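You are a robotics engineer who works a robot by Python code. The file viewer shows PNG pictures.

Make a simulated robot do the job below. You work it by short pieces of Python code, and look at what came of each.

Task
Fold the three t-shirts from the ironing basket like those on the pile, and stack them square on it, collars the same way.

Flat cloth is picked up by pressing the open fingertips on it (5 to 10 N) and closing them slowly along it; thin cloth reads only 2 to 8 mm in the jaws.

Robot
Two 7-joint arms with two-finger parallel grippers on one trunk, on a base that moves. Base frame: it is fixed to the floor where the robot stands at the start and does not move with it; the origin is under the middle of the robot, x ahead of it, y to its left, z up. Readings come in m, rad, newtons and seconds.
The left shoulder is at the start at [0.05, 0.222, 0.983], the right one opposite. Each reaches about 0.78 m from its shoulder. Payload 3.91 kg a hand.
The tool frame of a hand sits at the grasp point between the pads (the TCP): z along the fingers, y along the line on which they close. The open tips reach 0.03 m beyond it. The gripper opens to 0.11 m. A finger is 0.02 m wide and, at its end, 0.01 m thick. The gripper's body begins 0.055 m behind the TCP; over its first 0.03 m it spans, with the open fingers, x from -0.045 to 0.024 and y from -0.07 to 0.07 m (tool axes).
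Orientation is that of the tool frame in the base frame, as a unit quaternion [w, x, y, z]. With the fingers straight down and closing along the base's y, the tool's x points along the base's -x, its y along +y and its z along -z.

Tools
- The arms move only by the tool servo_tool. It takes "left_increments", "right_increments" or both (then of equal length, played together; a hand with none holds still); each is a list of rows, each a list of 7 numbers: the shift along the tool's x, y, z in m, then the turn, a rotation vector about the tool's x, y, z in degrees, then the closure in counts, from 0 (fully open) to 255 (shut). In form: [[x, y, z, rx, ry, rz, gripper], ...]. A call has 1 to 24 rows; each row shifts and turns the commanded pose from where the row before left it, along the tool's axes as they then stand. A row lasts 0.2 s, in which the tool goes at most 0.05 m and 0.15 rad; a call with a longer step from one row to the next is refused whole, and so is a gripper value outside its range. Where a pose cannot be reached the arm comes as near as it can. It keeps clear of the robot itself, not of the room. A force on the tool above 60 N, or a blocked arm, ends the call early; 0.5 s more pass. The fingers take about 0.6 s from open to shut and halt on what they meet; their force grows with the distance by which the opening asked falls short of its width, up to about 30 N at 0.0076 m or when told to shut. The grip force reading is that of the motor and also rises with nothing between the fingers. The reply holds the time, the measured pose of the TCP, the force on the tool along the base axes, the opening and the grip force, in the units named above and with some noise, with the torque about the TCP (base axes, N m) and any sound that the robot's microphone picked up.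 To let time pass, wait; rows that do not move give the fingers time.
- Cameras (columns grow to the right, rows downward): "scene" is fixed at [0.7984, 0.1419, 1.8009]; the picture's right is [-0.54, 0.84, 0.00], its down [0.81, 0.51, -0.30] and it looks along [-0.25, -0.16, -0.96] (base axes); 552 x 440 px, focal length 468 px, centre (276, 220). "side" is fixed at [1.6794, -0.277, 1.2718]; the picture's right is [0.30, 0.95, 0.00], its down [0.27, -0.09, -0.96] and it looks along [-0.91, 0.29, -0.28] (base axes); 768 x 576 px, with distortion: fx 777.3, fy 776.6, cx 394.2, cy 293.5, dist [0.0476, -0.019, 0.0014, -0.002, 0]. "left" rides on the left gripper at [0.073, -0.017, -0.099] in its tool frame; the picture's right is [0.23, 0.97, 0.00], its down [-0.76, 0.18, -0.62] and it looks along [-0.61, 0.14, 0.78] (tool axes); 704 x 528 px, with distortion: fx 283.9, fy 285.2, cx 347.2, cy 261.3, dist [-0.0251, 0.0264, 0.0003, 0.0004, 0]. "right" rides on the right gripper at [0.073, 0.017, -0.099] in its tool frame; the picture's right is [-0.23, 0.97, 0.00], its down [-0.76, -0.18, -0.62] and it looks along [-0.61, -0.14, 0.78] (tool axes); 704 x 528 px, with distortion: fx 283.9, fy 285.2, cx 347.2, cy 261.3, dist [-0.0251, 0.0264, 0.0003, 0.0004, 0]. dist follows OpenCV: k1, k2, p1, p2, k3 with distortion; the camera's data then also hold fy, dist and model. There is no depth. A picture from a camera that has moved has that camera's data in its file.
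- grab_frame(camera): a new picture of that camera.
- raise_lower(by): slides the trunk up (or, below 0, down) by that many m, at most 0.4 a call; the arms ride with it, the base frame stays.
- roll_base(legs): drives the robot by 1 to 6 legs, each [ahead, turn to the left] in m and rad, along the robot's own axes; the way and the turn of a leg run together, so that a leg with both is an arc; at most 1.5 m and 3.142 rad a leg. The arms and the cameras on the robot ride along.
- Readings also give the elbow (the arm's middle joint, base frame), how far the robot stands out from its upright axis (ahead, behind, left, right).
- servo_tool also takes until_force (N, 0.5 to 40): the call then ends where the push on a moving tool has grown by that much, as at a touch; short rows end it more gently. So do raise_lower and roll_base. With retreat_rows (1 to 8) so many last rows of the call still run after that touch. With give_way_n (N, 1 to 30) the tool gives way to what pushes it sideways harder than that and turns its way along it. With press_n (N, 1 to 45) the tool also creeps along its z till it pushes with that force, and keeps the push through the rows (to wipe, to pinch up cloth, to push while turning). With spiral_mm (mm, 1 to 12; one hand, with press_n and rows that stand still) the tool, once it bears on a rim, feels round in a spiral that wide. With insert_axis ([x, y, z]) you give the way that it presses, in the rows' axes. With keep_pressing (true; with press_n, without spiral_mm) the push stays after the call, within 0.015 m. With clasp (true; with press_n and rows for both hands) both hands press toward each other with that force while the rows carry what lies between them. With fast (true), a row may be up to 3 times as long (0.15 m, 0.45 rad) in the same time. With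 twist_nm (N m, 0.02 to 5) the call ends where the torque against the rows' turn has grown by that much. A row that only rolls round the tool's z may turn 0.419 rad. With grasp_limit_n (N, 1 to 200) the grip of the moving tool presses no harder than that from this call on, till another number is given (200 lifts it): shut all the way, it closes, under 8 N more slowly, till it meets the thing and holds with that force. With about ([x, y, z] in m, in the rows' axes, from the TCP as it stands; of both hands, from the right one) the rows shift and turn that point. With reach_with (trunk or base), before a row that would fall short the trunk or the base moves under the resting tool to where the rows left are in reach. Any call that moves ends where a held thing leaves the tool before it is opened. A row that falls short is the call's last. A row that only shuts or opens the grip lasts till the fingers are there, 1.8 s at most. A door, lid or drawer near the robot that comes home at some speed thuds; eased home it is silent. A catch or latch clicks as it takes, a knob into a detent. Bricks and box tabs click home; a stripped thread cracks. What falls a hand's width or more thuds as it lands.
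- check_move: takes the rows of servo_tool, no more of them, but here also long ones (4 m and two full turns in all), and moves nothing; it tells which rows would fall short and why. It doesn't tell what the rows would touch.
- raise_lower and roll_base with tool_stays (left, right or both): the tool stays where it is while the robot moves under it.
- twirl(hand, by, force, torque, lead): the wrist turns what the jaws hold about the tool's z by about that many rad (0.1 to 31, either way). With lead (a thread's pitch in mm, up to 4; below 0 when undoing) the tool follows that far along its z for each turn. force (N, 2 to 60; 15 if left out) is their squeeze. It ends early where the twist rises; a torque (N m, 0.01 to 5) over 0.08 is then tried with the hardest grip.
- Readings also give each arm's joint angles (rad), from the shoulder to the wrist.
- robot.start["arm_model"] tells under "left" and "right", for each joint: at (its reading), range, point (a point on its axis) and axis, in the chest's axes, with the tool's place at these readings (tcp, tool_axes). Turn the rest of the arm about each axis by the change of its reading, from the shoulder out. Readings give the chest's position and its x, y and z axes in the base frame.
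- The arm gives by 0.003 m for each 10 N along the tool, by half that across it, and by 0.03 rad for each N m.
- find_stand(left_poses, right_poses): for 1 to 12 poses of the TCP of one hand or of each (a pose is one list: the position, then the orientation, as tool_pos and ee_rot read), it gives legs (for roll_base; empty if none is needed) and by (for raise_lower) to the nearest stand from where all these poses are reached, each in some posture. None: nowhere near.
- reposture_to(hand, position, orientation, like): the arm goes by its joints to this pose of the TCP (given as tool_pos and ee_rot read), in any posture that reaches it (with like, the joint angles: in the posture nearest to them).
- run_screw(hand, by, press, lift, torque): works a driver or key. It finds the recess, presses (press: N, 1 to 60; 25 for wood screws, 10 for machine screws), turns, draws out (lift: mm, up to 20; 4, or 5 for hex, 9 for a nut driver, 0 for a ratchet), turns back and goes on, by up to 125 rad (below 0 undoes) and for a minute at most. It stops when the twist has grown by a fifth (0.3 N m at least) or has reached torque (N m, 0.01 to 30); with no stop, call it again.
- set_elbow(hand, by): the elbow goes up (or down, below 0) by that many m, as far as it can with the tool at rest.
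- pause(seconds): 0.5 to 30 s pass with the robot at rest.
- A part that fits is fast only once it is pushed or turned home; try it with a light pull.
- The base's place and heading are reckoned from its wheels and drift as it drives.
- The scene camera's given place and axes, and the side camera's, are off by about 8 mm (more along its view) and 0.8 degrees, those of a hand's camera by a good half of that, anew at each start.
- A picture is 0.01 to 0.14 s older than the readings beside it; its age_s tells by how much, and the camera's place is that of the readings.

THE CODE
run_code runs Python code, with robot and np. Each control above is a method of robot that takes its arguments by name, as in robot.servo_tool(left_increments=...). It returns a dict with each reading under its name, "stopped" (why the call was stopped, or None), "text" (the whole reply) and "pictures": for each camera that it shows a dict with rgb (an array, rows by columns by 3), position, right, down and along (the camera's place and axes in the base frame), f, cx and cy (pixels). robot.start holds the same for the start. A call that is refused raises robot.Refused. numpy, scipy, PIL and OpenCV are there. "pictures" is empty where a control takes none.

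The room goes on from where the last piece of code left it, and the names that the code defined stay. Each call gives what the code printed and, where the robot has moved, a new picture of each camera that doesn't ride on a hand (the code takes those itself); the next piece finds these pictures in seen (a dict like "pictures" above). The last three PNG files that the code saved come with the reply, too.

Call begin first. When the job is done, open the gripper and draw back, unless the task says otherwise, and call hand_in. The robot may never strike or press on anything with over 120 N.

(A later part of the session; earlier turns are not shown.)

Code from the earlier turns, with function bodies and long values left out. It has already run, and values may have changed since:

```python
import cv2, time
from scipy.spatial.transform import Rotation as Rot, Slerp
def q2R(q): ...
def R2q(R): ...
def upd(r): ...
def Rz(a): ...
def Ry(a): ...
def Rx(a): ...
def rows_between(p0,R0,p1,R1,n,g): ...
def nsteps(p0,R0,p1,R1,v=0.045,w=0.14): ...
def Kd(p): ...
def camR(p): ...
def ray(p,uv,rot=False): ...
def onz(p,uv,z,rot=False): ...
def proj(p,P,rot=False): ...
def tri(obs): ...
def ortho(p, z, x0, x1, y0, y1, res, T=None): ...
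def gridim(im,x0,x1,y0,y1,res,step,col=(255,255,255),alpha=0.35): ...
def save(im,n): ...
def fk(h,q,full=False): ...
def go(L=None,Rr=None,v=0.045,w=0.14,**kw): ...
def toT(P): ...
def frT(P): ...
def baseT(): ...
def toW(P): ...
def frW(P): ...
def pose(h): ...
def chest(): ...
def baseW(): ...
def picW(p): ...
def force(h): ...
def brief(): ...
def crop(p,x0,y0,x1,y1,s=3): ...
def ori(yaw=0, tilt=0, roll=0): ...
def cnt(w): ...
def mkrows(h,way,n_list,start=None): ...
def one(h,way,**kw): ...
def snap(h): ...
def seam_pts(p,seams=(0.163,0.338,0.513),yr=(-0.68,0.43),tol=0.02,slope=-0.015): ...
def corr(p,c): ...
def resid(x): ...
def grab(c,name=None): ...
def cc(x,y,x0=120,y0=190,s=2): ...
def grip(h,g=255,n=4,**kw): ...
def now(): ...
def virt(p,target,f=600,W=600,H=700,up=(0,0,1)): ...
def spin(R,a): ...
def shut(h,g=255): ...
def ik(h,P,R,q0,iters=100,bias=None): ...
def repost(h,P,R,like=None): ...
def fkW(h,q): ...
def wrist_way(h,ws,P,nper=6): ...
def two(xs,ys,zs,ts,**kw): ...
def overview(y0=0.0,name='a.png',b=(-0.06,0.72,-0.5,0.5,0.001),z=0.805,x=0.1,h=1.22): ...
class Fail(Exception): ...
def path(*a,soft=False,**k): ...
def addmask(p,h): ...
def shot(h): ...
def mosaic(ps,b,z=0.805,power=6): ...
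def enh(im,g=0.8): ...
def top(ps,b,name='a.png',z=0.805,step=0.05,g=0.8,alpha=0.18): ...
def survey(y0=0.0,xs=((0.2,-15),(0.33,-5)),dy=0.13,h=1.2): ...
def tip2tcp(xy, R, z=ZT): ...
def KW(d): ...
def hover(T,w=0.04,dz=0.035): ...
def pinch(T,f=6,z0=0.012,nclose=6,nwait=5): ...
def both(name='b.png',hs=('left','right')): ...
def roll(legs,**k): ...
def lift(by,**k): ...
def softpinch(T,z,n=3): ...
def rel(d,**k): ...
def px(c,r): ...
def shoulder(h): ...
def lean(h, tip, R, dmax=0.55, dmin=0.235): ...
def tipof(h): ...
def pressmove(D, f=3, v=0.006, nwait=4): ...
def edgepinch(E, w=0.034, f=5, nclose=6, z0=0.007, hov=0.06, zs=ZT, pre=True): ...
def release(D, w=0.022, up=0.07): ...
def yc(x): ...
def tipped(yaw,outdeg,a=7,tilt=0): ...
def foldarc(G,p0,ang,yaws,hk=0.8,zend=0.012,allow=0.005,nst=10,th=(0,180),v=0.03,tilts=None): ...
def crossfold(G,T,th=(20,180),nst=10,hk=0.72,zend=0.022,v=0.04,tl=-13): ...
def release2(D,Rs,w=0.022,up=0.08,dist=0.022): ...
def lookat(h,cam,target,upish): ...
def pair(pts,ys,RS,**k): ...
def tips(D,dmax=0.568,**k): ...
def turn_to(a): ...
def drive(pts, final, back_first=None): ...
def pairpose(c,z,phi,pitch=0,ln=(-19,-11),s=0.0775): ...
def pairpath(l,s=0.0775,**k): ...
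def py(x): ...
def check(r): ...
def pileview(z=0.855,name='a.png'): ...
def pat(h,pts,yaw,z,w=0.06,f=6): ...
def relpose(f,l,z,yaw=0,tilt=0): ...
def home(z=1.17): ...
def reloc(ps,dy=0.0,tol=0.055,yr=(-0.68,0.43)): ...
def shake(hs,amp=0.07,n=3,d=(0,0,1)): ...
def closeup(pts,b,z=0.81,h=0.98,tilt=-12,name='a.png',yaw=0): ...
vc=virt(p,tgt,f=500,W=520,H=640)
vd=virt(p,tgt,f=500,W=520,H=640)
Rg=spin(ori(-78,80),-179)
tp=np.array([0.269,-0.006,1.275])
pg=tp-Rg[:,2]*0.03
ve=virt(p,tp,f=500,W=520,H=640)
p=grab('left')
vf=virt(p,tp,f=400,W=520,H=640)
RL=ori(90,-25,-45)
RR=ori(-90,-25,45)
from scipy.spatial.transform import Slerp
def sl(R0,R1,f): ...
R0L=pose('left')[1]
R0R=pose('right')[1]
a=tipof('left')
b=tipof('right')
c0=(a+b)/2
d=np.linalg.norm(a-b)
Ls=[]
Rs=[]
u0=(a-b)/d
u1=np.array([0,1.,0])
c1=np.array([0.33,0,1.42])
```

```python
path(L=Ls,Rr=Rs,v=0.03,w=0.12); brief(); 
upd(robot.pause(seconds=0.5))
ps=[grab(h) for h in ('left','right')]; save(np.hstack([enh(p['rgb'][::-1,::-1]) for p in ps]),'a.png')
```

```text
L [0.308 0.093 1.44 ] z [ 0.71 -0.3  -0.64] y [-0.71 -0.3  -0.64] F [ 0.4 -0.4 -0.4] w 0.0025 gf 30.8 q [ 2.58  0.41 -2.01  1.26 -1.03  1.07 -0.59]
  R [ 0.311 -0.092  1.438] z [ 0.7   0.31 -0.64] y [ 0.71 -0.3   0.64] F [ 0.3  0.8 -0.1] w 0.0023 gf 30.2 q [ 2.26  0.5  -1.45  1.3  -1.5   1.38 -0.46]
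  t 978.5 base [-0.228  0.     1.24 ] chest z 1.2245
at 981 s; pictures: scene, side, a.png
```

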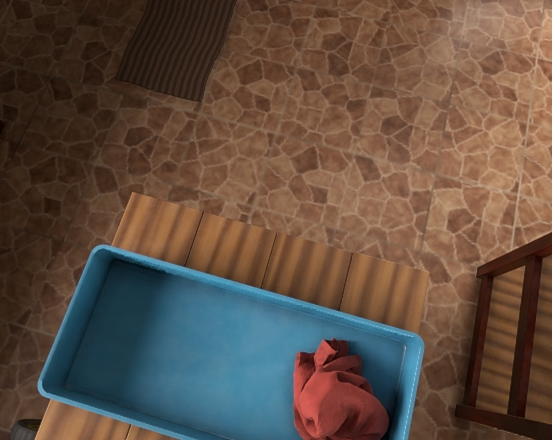

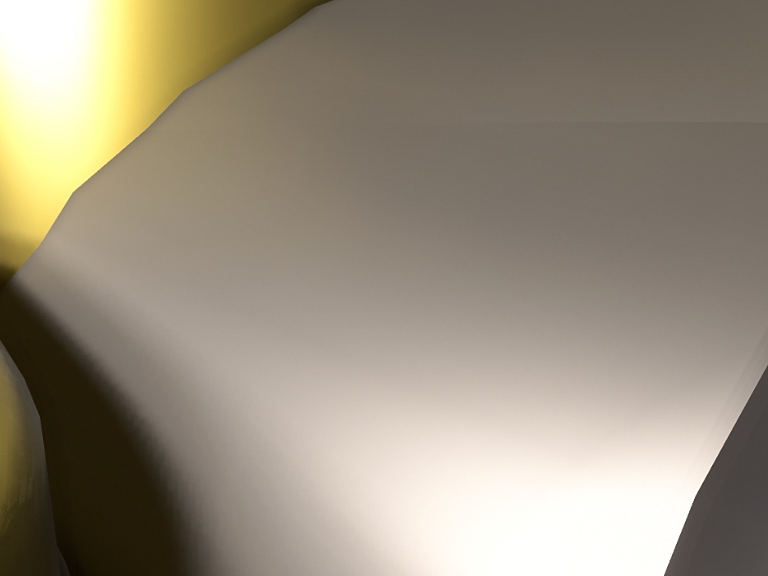

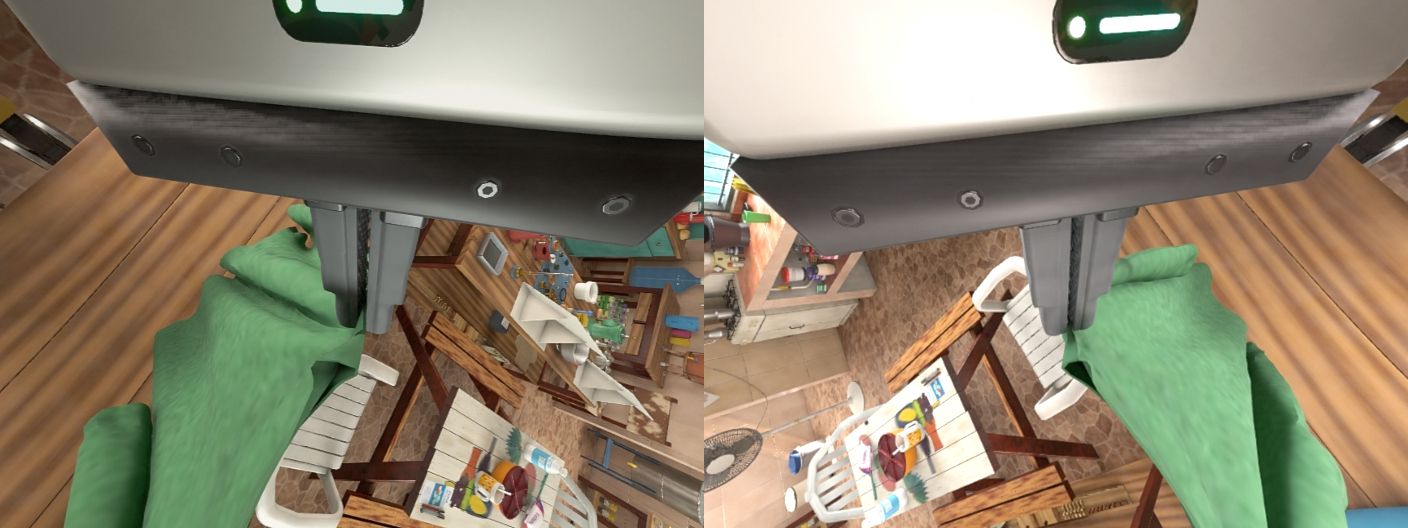

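```python
def two2(xs,s,zs,ts,tl=-22,yc=0.,**kw):
    L=[];Rr=[]
    for x,z,t in zip(xs,zs,ts):
        Ra=ori(90,tl,-t);Rb=ori(-90,tl,t)
        L.append((np.array([x,yc+s,z])-Ra[:,2]*0.03,Ra));Rr.append((np.array([x,yc-s,z])-Rb[:,2]*0.03,Rb))
    return path(L=L,Rr=Rr,**kw)
roll([[0.07,-0.02]]); brief()
two2([0.50],0.083,[1.36],[55],v=0.04)
print(two2([0.50,0.27,0.15],0.083,[1.20,0.92,0.825],[50,28,8],dry=True))
```

```text
L [0.379 0.083 1.44 ] z [ 0.7  -0.31 -0.64] y [-0.71 -0.29 -0.64] F [ 0.6 -0.1 -0.4] w 0.0025 gf 29.7 q [ 2.58  0.41 -2.01  1.27 -1.03  1.06 -0.59]
  R [ 0.378 -0.102  1.437] z [ 0.71  0.3  -0.64] y [ 0.71 -0.31  0.63] F [-1.  -0.5  0.5] w 0.0023 gf 30.2 q [ 2.26  0.5  -1.45  1.3  -1.5   1.38 -0.46]
  t 982.9 base [-0.155 -0.002  0.209] chest z 1.225
every row is in reach
None
at 986 s; pictures: scene, side
```

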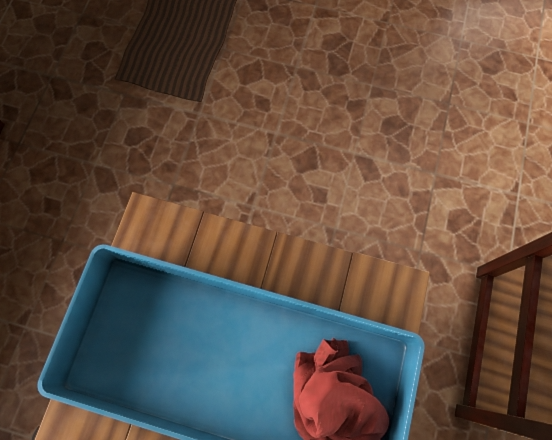

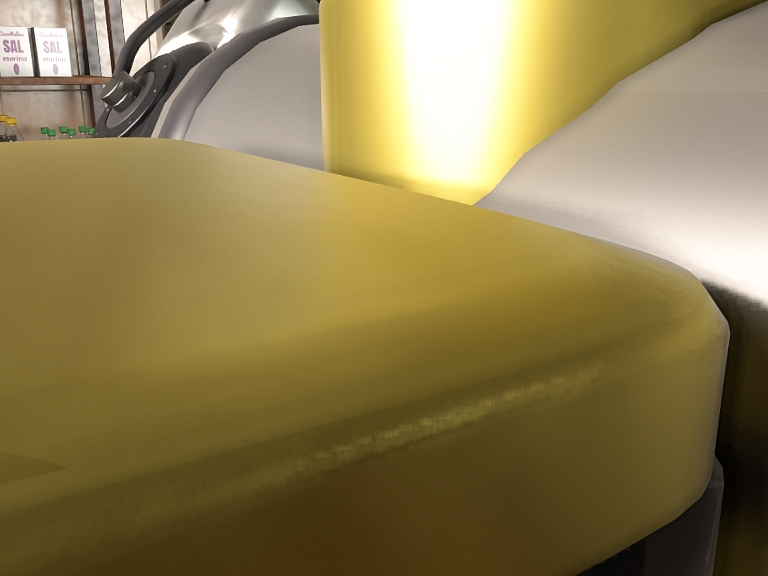

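```python
two2([0.50,0.27,0.15],0.083,[1.20,0.92,0.825],[50,28,8],v=0.035); brief()
shut(['left','right'],cnt(0.03)); rel({'left':[-0.01,0,0.10],'right':[-0.01,0,0.10]})
path(L=[([0.2,0.16,1.1],ori(45,-10),0)],Rr=[([0.2,-0.16,1.1],ori(-45,-10),0)])
ps=survey(0.0,xs=((0.38,-5),(0.2,-17)))
top(ps,(0.0,0.70,-0.40,0.40,0.001));
```

```text
L [0.147 0.094 0.854] z [ 0.14 -0.37 -0.92] y [-0.99 -0.05 -0.13] F [ 0.5 -0.7  0.3] w 0.0025 gf 30.3 q [ 1.41  0.74 -2.2   2.17 -2.4   0.71  0.23]
  R [ 0.145 -0.099  0.853] z [ 0.14  0.37 -0.92] y [ 0.99 -0.05  0.13] F [0. 1. 0.] w 0.0023 gf 29.9 q [ 1.3   0.81 -2.08  2.19 -2.38  0.77  0.14]
  t 994.5 base [-0.155 -0.002  0.209] chest z 1.2269
at 1003 s; pictures: scene, side, a.png
```

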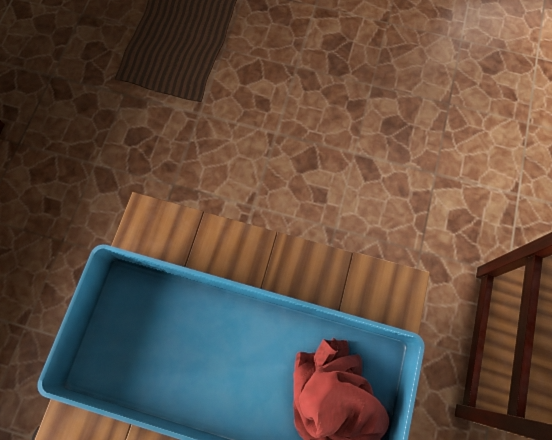

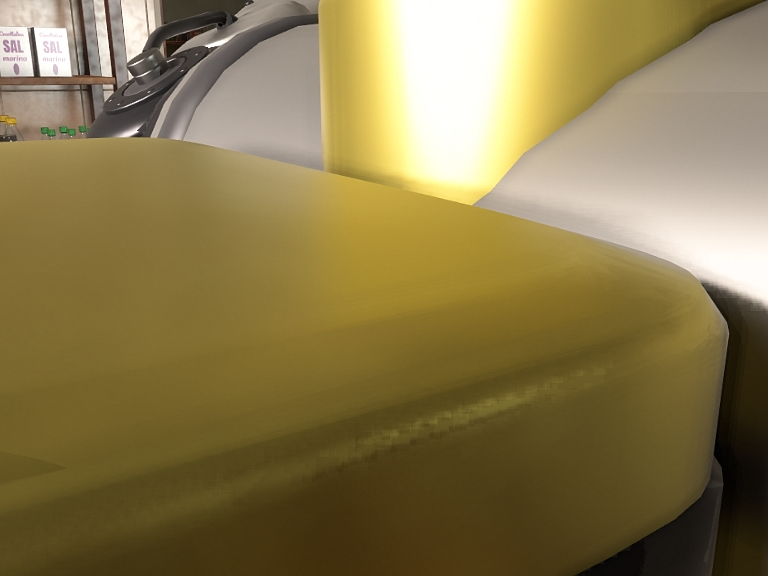

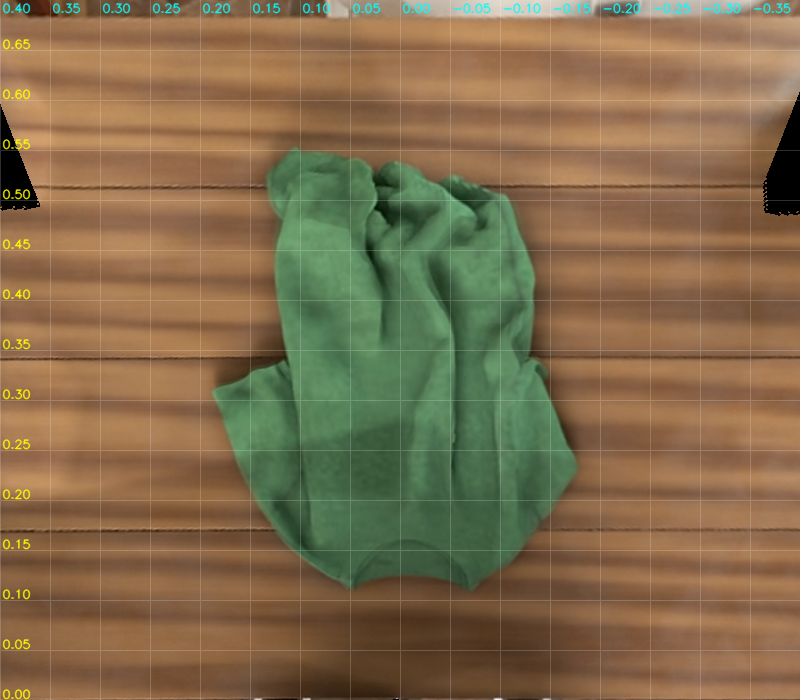

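```python
ps2=closeup([(0.17,0.11),(0.17,-0.13)],None,h=0.97,tilt=-20)
top(ps2,(0.06,0.36,-0.24,0.22,0.0005),z=0.81,step=0.02,g=0.7);
```

```text
at 1006 s; pictures: scene, side, a.png
```

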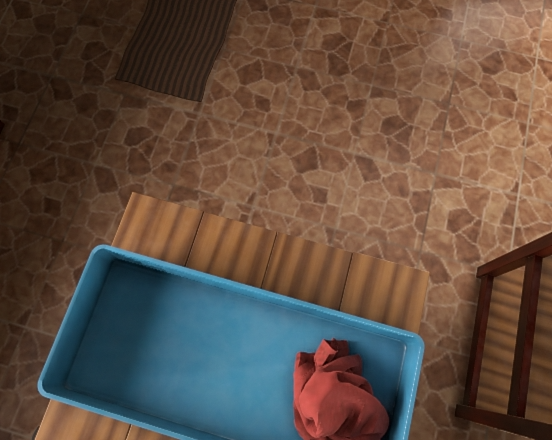

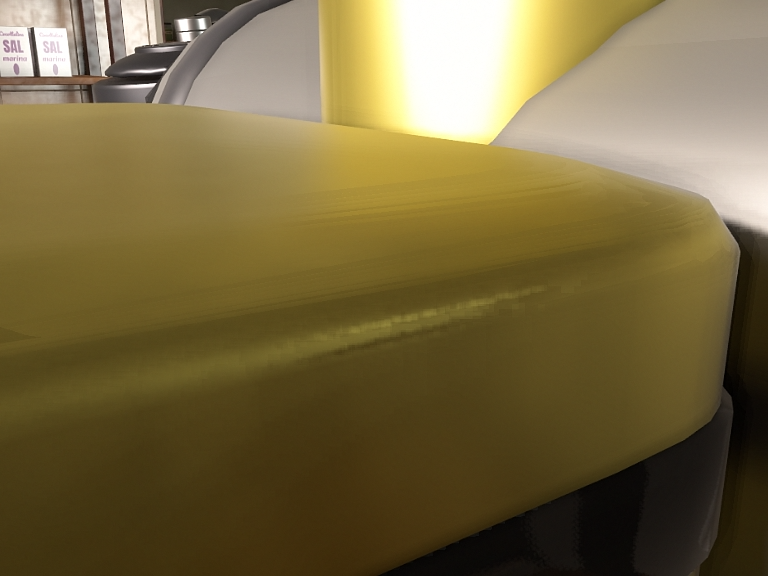

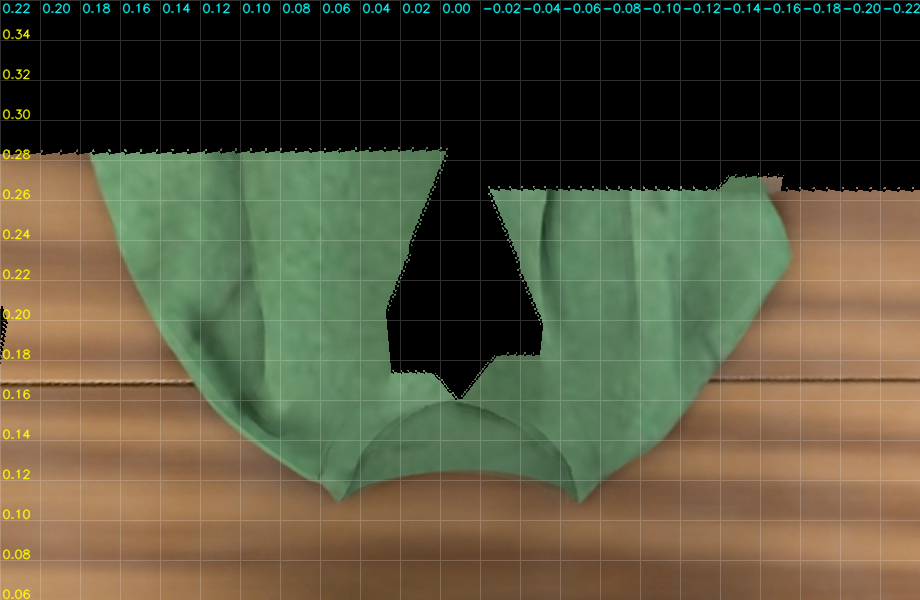

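```python
edgepinch({'left':((0.178,0.104),131,41),'right':((0.179,-0.115),-127,-37)},w=0.042,f=6,z0=0.01)
rel({'left':[0,0,0.05],'right':[0,0,0.05]},v=0.02); brief(); both('a.png');
```

```text
left tip [0.176 0.104 0.802] w 0.0024 gf 29.3 F [-0.2  1.1  5. ]
right tip [ 0.177 -0.116  0.803] w 0.0 gf 20.6 F [-0.3 -1.2  5. ]
  L [0.176 0.105 0.881] z [ 0. -0. -1.] y [-0.65  0.76 -0.  ] F [-0.5  0.2 -0.3] w 0.0024 gf 30.4 q [ 1.58  0.51 -2.16  2.02 -1.85  1.04 -0.84]
  R [ 0.177 -0.116  0.882] z [ 0.  0. -1.] y [0.6 0.8 0. ] F [ 0.7 -0.5  0.1] w 0.0 gf 20.0 q [ 1.44  0.61 -2.    2.04 -1.92  1.18 -0.97]
  t 1011.7 base [-0.155 -0.002  0.209] chest z 1.2287
at 1012 s; pictures: scene, side, a.png
```

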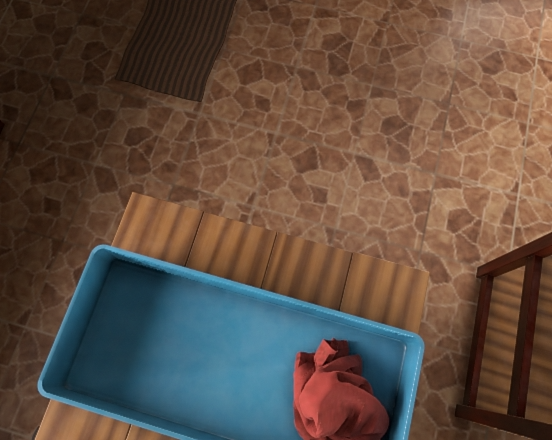

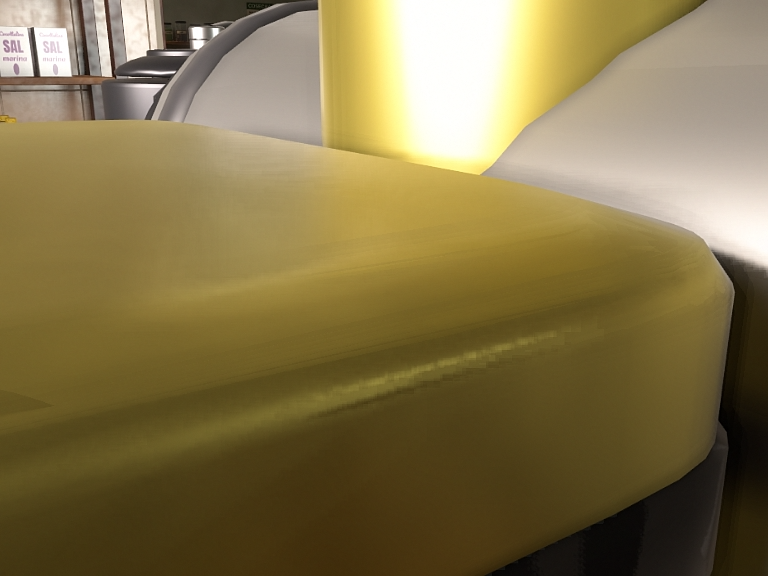

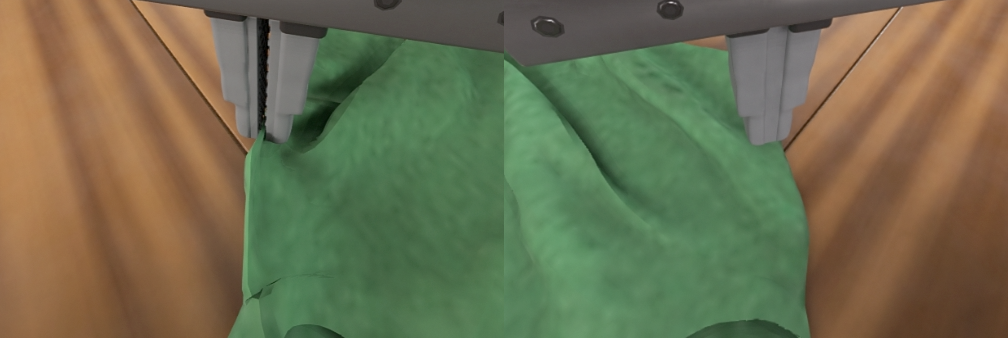

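```python
rel({'left':[0,0,-0.035]},v=0.02)
path(Rr=[([0.19,-0.14,0.95],ori(-20,-15),0)]);upd(robot.pause(seconds=0.5))
top([shot('right')],(0.06,0.30,-0.24,0.04,0.0004),z=0.808,step=0.02,g=0.7);
```

```text
at 1014 s; pictures: scene, side, a.png
```

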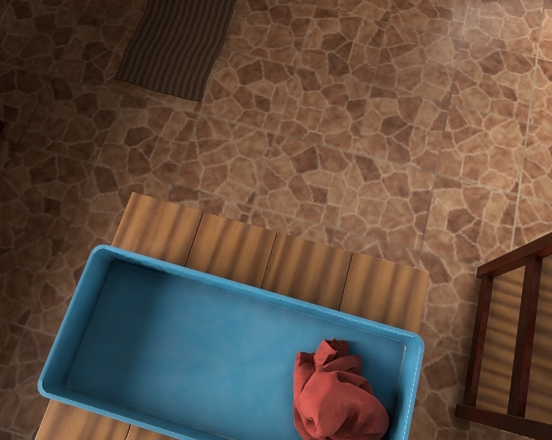

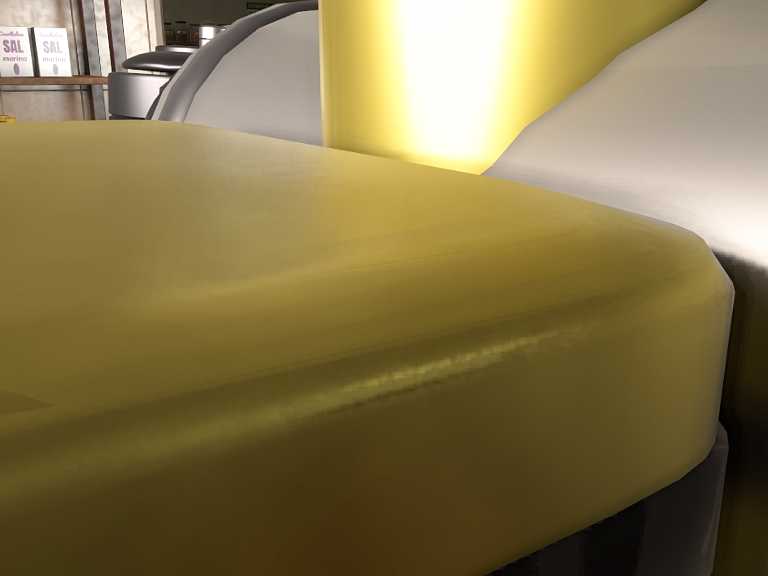

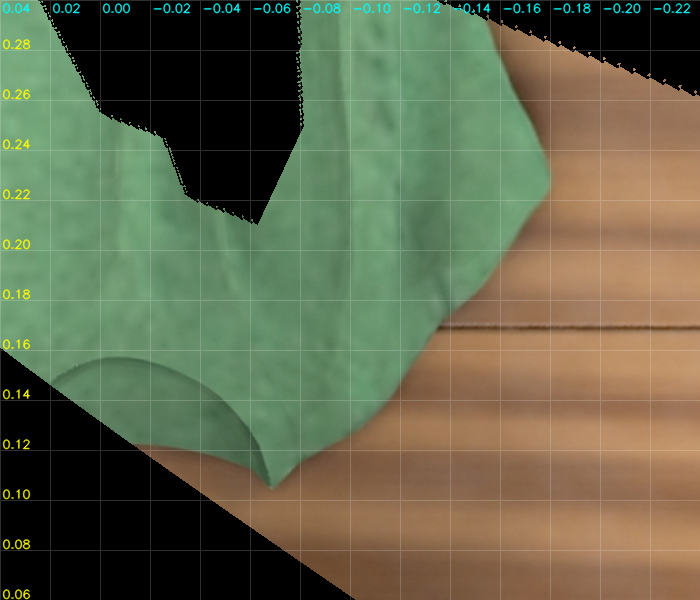

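```python
edgepinch({'right':((0.178,-0.108),-122,tipped(-32,-122,6))},w=0.046,f=7,z0=0.008,nclose=8)
rel({'right':[0,0,0.04]},v=0.02); brief(); both('a.png');
```

```text
right tip [ 0.18  -0.11   0.803] w 0.0023 gf 30.1 F [-0.5 -1.2  5.2]
  L [0.176 0.105 0.846] z [ 0. -0. -1.] y [-0.65  0.76 -0.  ] F [-0.4 -0.2 -0.9] w 0.0024 gf 29.1 q [ 1.5   0.48 -2.19  1.95 -1.92  1.   -0.84]
  R [ 0.178 -0.111  0.868] z [ 0.06  0.09 -0.99] y [0.53 0.84 0.1 ] F [ 0.5 -0.9 -0.2] w 0.0023 gf 29.7 q [ 1.37  0.66 -1.97  2.06 -2.05  1.11 -1.04]
  t 1019.9 base [-0.155 -0.002  0.209] chest z 1.2287
at 1020 s; pictures: scene, side, a.png
```

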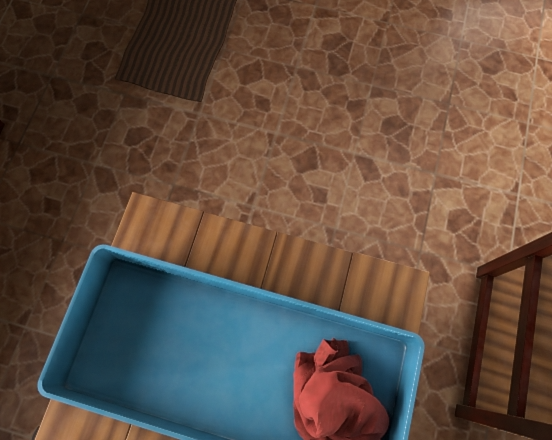

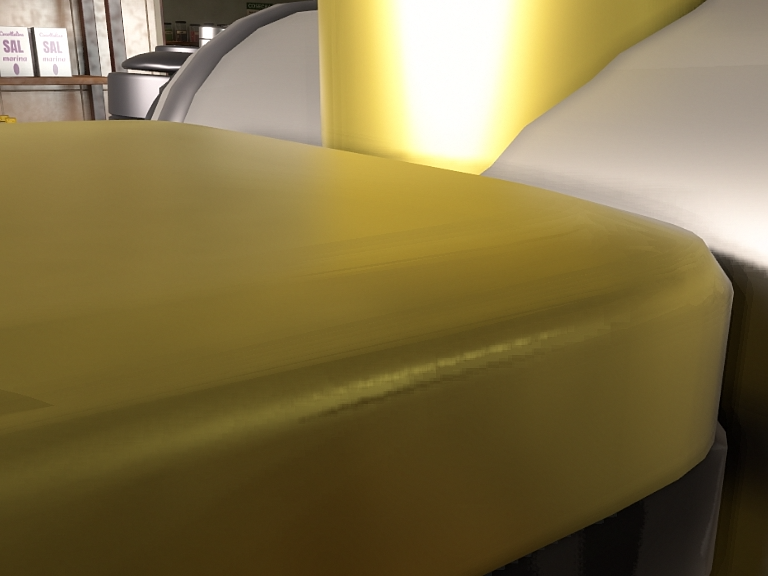

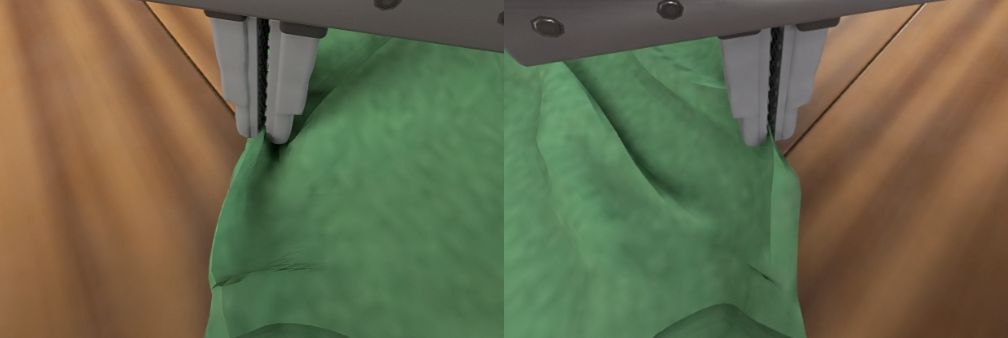

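```python
path(L=[([0.2,0.118,0.95],ori(65,0,-5))],Rr=[([0.2,-0.118,0.95],ori(-65,0,5))],v=0.03)
two([0.25,0.28],(0.125,-0.125),[1.15,1.38],[15,25],v=0.04); upd(robot.pause(seconds=0.6)); print(force('left'),force('right'))
two([0.28],(0.132,-0.132),[1.38],[25],v=0.01); upd(robot.pause(seconds=0.6)); print(force('left'),force('right')); brief()
ps=[grab(h) for h in ('left','right')]; save(np.hstack([enh(p['rgb'][::-1,::-1]) for p in ps]),'a.png')
```

```text
[-0.364 -1.038 -0.4  ] [-0.084  0.665 -1.1  ]
[ 0.617 -0.959 -1.1  ] [0.147 1.326 0.2  ]
  L [0.281 0.131 1.381] z [ 0.42 -0.   -0.91] y [-0.91  0.   -0.42] F [ 0.6 -1.  -1.1] w 0.0024 gf 30.3 q [ 2.4   0.53 -1.58  1.47 -1.24  1.78 -0.59]
  R [ 0.28  -0.132  1.379] z [ 0.42 -0.   -0.91] y [0.91 0.   0.42] F [0.1 1.3 0.2] w 0.0023 gf 30.2 q [ 2.36  0.52 -1.52  1.48 -1.28  1.82 -0.57]
  t 1027.7 base [-0.155 -0.002  0.209] chest z 1.2217
at 1029 s; pictures: scene, side, a.png
```

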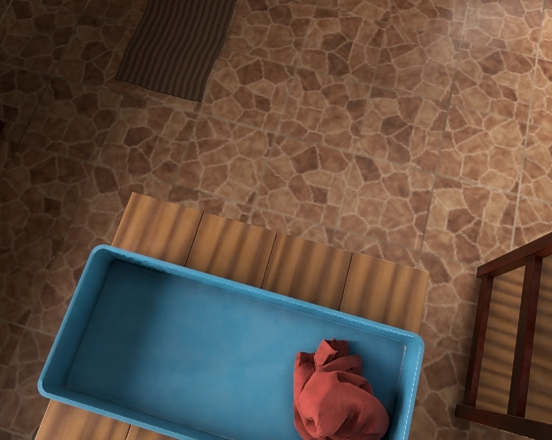

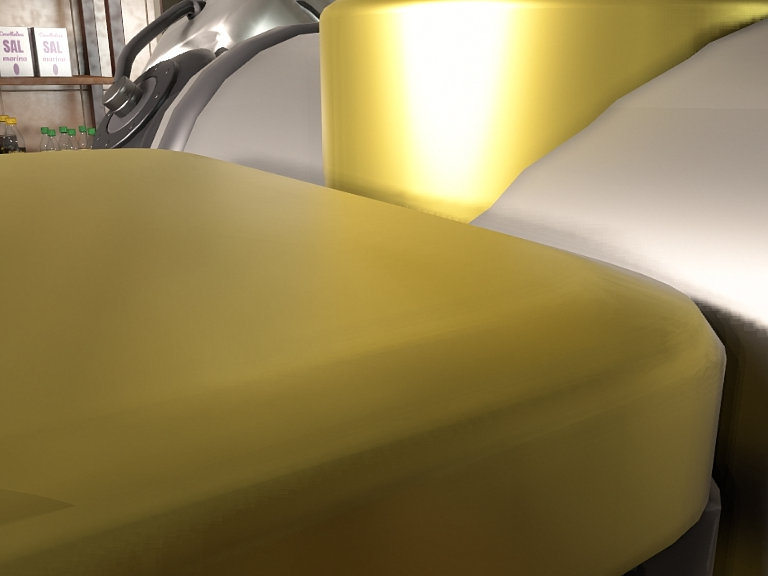

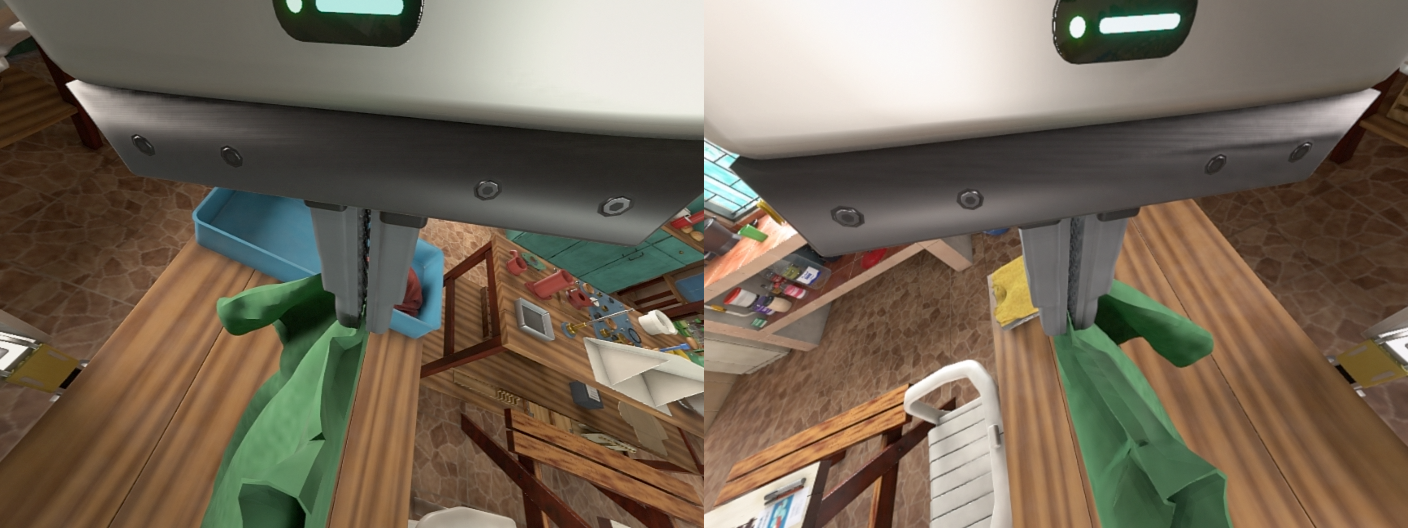

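```python
roll([[-0.175,0]]); print(baseW())
two([-0.04,-0.04,0.10,0.22],(0.132,-0.132),[1.33,1.10,0.95,0.90],[0,-10,-10,-5],v=0.035); brief()
roll([[0.18,0]]); brief()
two([0.445],(0.132,-0.132),[0.838],[17],v=0.02); brief(); both('a.png');
```

```text
[-0.336 -0.004  0.152]
  L [0.218 0.13  0.899] z [-0.09  0.   -1.  ] y [-1.   -0.    0.09] F [-0.7 -1.   0.1] w 0.0024 gf 29.5 q [ 1.49  0.24 -1.99  0.9  -1.3   1.26 -0.96]
  R [ 0.22  -0.133  0.899] z [-0.09 -0.   -1.  ] y [ 1.    0.   -0.09] F [-1.5  1.9  0.5] w 0.0023 gf 30.0 q [ 1.48  0.26 -1.95  0.91 -1.34  1.27 -0.94]
  t 1037.6 base [-0.336 -0.004  0.152] chest z 1.2238
  L [0.398 0.132 0.898] z [-0.09  0.   -1.  ] y [-1.   -0.    0.09] F [-0.5 -0.2  0.3] w 0.0024 gf 29.4 q [ 1.49  0.24 -1.99  0.9  -1.3   1.26 -0.96]
  R [ 0.4   -0.13   0.898] z [-0.09 -0.   -1.  ] y [ 1.    0.   -0.09] F [-0.4  2.1  0.4] w 0.0025 gf 30.4 q [ 1.48  0.26 -1.95  0.92 -1.34  1.27 -0.94]
  t 1039.8 base [-0.151  0.003  0.438] chest z 1.2244
  L [0.446 0.132 0.838] z [ 0.29  0.   -0.96] y [-0.96  0.   -0.29] F [-0.  -0.6 -0.3] w 0.0024 gf 29.4 q [ 1.4   0.22 -2.1   0.93 -1.61  0.81 -0.74]
  R [ 0.446 -0.132  0.841] z [ 0.29 -0.   -0.96] y [ 0.96 -0.    0.29] F [0.3 1.3 0.3] w 0.0025 gf 30.2 q [ 1.4   0.26 -2.06  0.96 -1.66  0.83 -0.71]
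  t 1041.6 base [-0.15   0.003  0.438] chest z 1.2245
at 1042 s; pictures: scene, side, a.png
```

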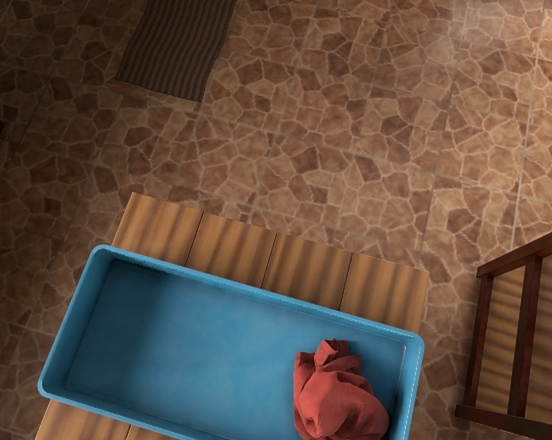

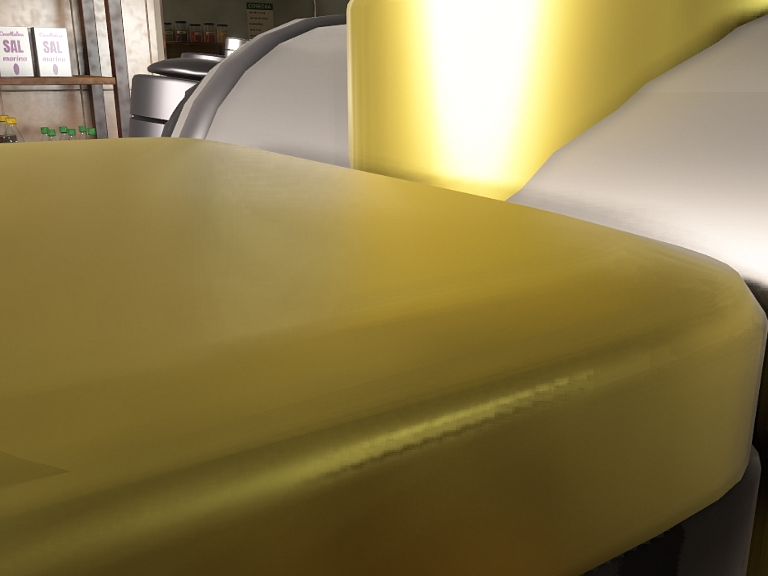

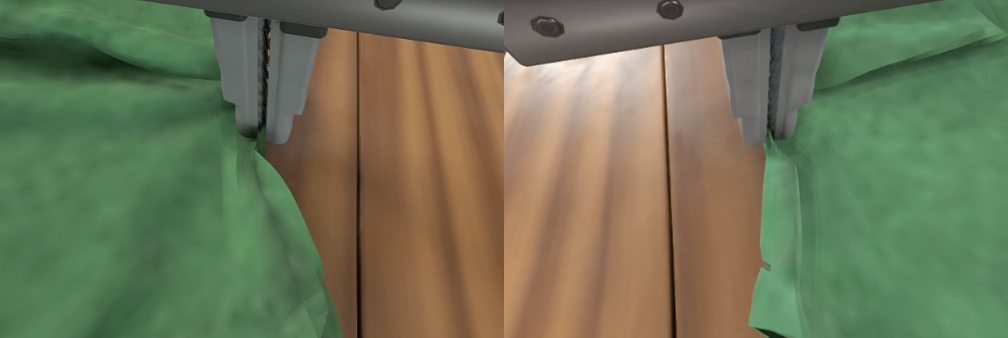

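```python
two([0.475],(0.131,-0.131),[0.836],[20],v=0.012)
release({'left':(1,0),'right':(1,0)},w=0.025)
path(L=[([0.40,0.16,1.1],ori(45,0),0)],Rr=[([0.40,-0.16,1.1],ori(-45,0),0)])
ps=survey(0.0,xs=((0.38,-5),(0.2,-17)))
top(ps,(-0.04,0.66,-0.40,0.40,0.001));
```

```text
at 1053 s; pictures: scene, side, a.png
```

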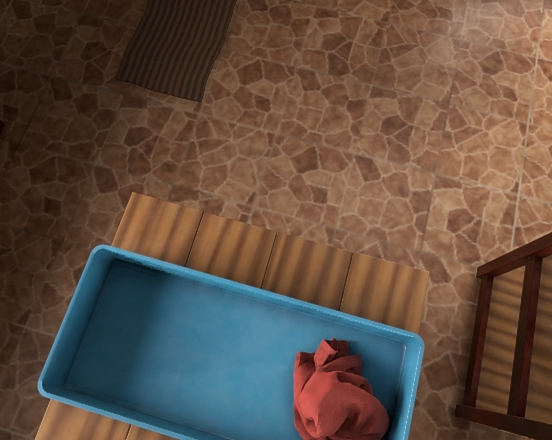

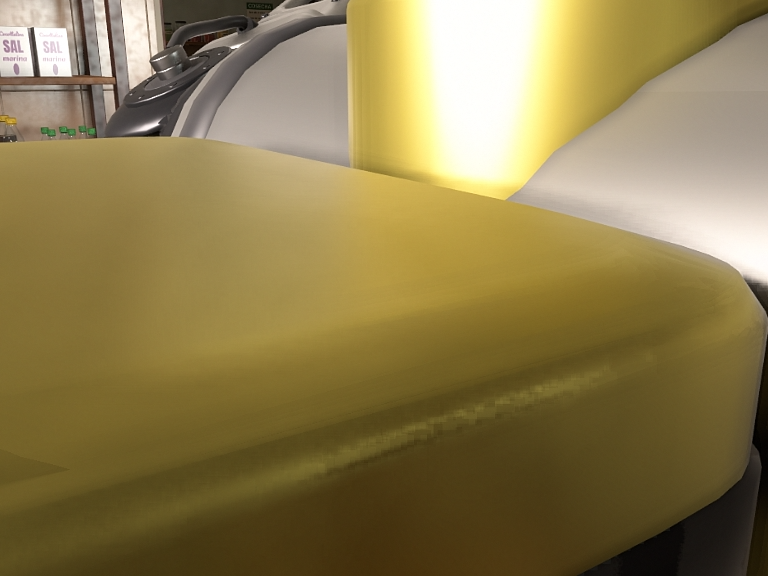

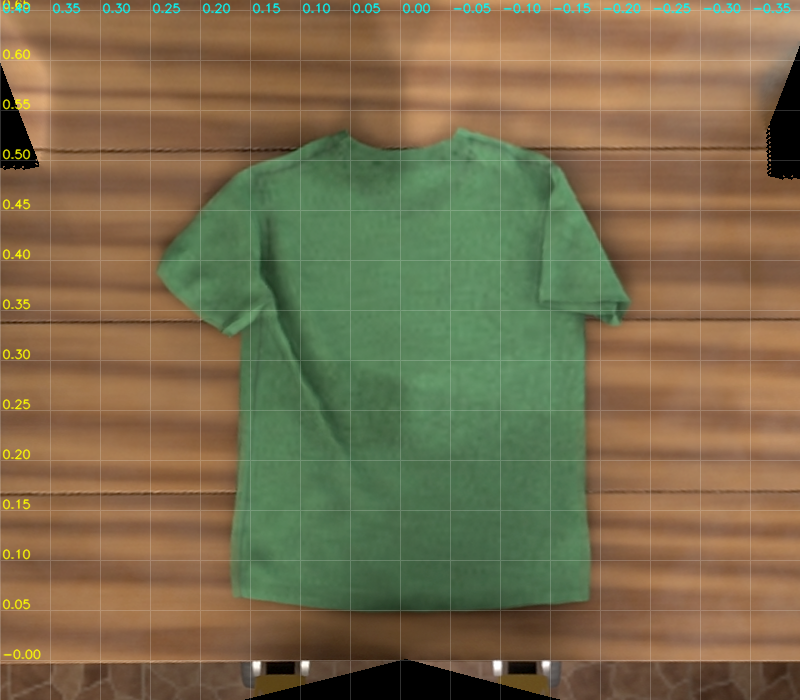

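```python
ps2=closeup([(0.40,0.19),(0.40,-0.18)],None,h=0.97,tilt=-8)
top(ps2,(0.28,0.54,-0.30,0.30,0.0005),z=0.808,step=0.02,g=0.7);
p=ps2[1]; save(enh(p['rgb'][::-1,::-1]),'b.png')
```

```text
at 1055 s; pictures: scene, side, a.png, b.png
```

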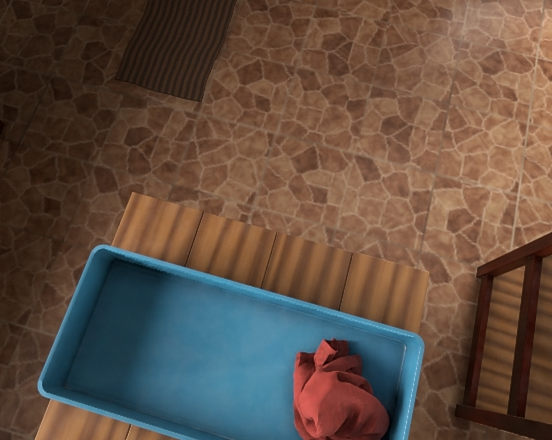

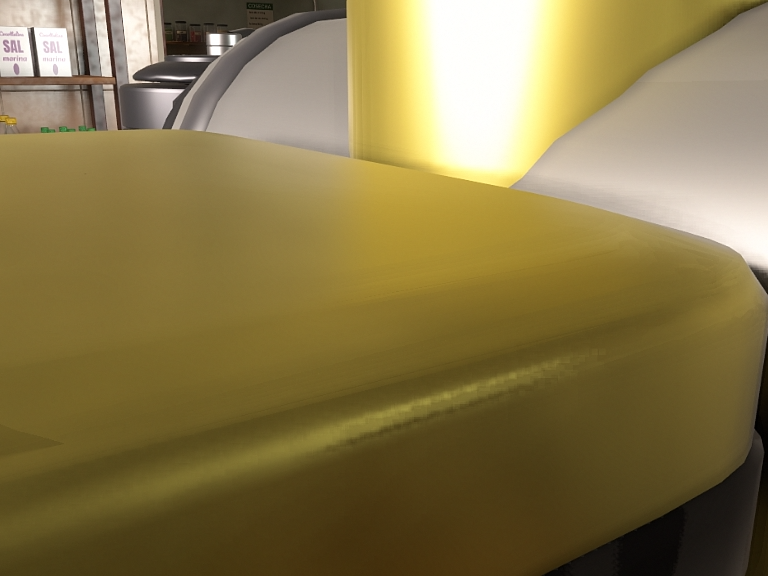

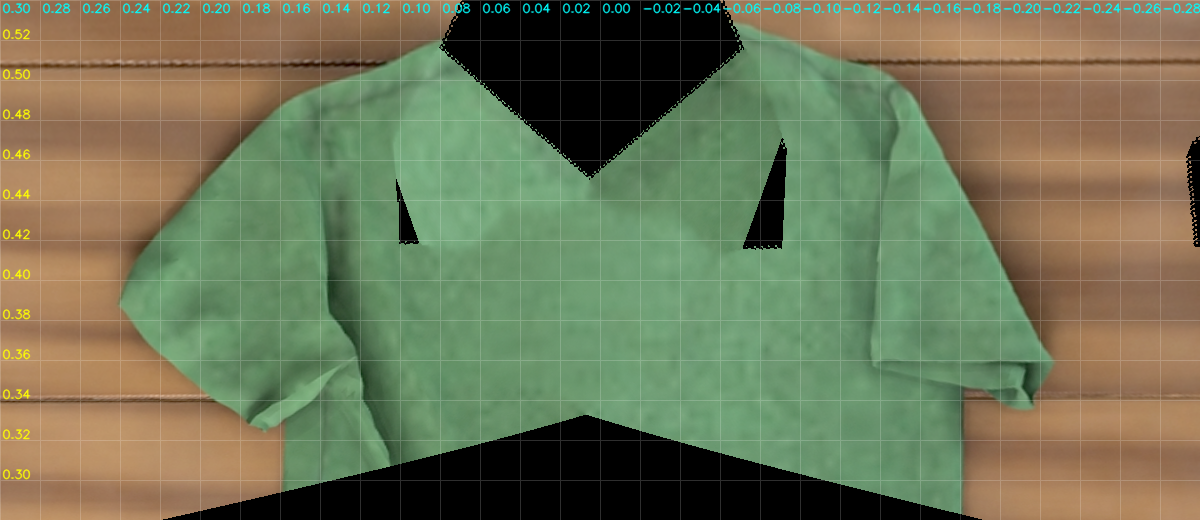

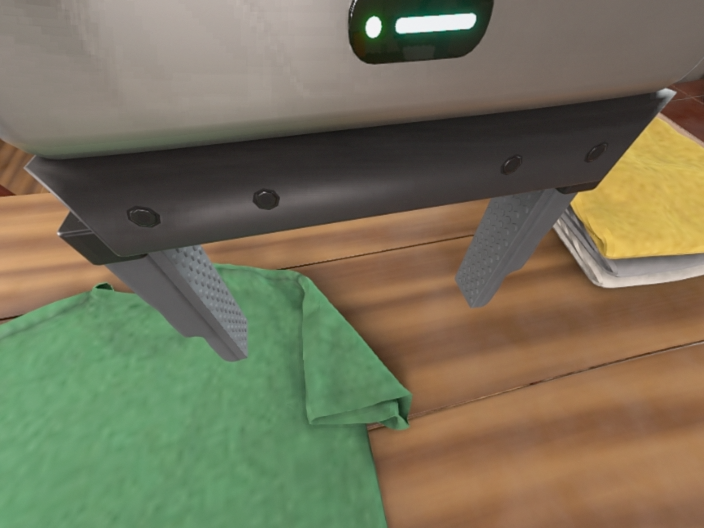

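```python
edgepinch({'left':((0.39,0.214),90,tipped(0,90,6))},w=0.042,f=6,z0=0.008,nclose=7)
T={'right':((0.374,-0.146),ori(0,0))}
hover(T,w=0.036); softpinch(T,0.8092); brief(); print(tipof('right'))
rel({'right':[0.005,-0.012,0.025]},v=0.012); both('a.png');
```

```text
left tip [0.391 0.215 0.801] w 0.0027 gf 29.9 F [0.3 1.3 5.3]
  L [0.391 0.218 0.831] z [-0.   -0.11 -0.99] y [ 0.01  0.99 -0.11] F [ 0.4 -0.6  4.9] w 0.0027 gf 30.3 q [ 1.31  0.49 -1.85  0.98 -1.44  1.06 -2.69]
  R [ 0.374 -0.147  0.841] z [ 0.01 -0.   -1.  ] y [ 0.  1. -0.] F [-0.5 -0.5 -0.3] w 0.0025 gf 29.7 q [ 1.37  0.38 -1.93  1.11 -1.56  1.1  -2.36]
  t 1062.2 base [-0.155 -0.004  0.324] chest z 1.2239
[ 0.374 -0.147  0.811]
at 1063 s; pictures: scene, side, a.png
```

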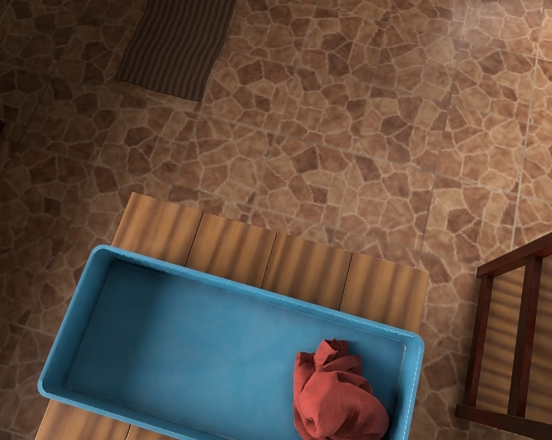

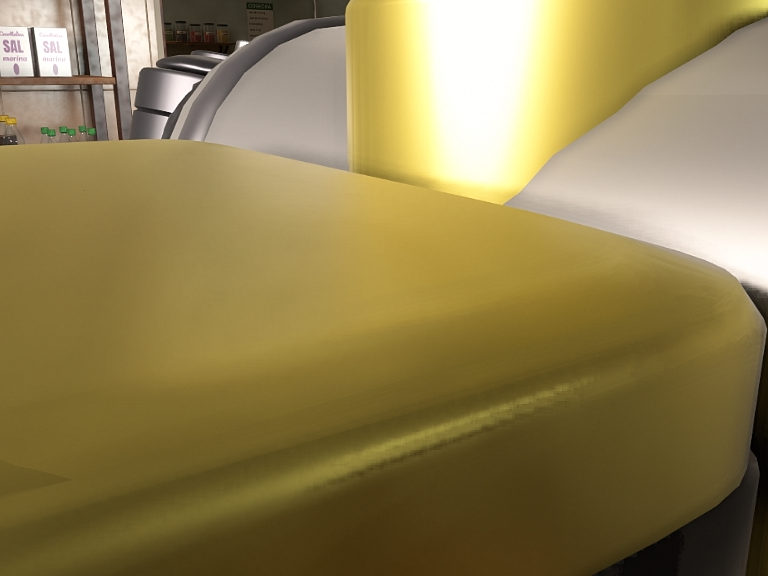

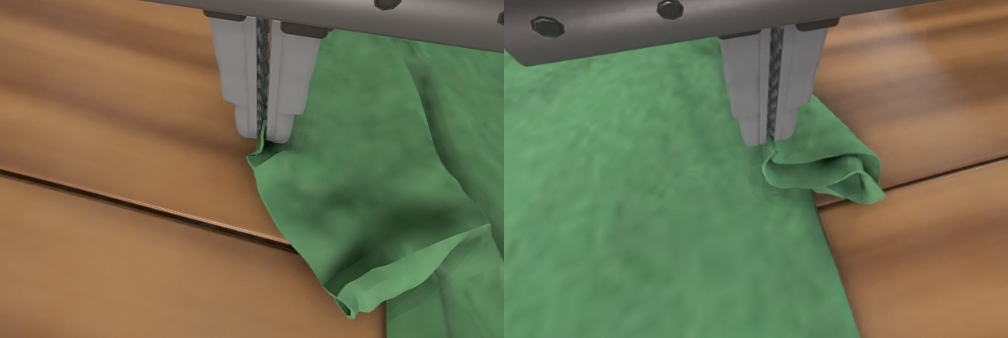

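```python
tips({'left':[([0.395,0.22,0.812],ori(5)),([0.40,0.23,0.815],ori(8)),([0.412,0.245,0.812],ori(10))],
      'right':[([0.395,-0.19,0.858],ori(-5)),([0.415,-0.23,0.84],ori(-15)),([0.43,-0.254,0.812],ori(-20))]},v=0.015)
upd(robot.pause(seconds=0.5));brief();both('a.png');
```

```text
L [0.411 0.247 0.841] z [-0.    0.01 -1.  ] y [-0.18  0.98  0.01] F [ 0.5 -0.7  0.2] w 0.003 gf 30.2 q [ 1.34  0.43 -1.88  0.84 -1.47  1.13 -2.55]
  R [ 0.428 -0.253  0.84 ] z [ 0. -0. -1.] y [ 0.34  0.94 -0.  ] F [ 0.2  0.  -0.3] w 0.0025 gf 29.6 q [ 1.31  0.39 -1.85  0.7  -1.44  1.14 -2.47]
  t 1067.1 base [-0.155 -0.004  0.324] chest z 1.2238
at 1067 s; pictures: scene, side, a.png
```

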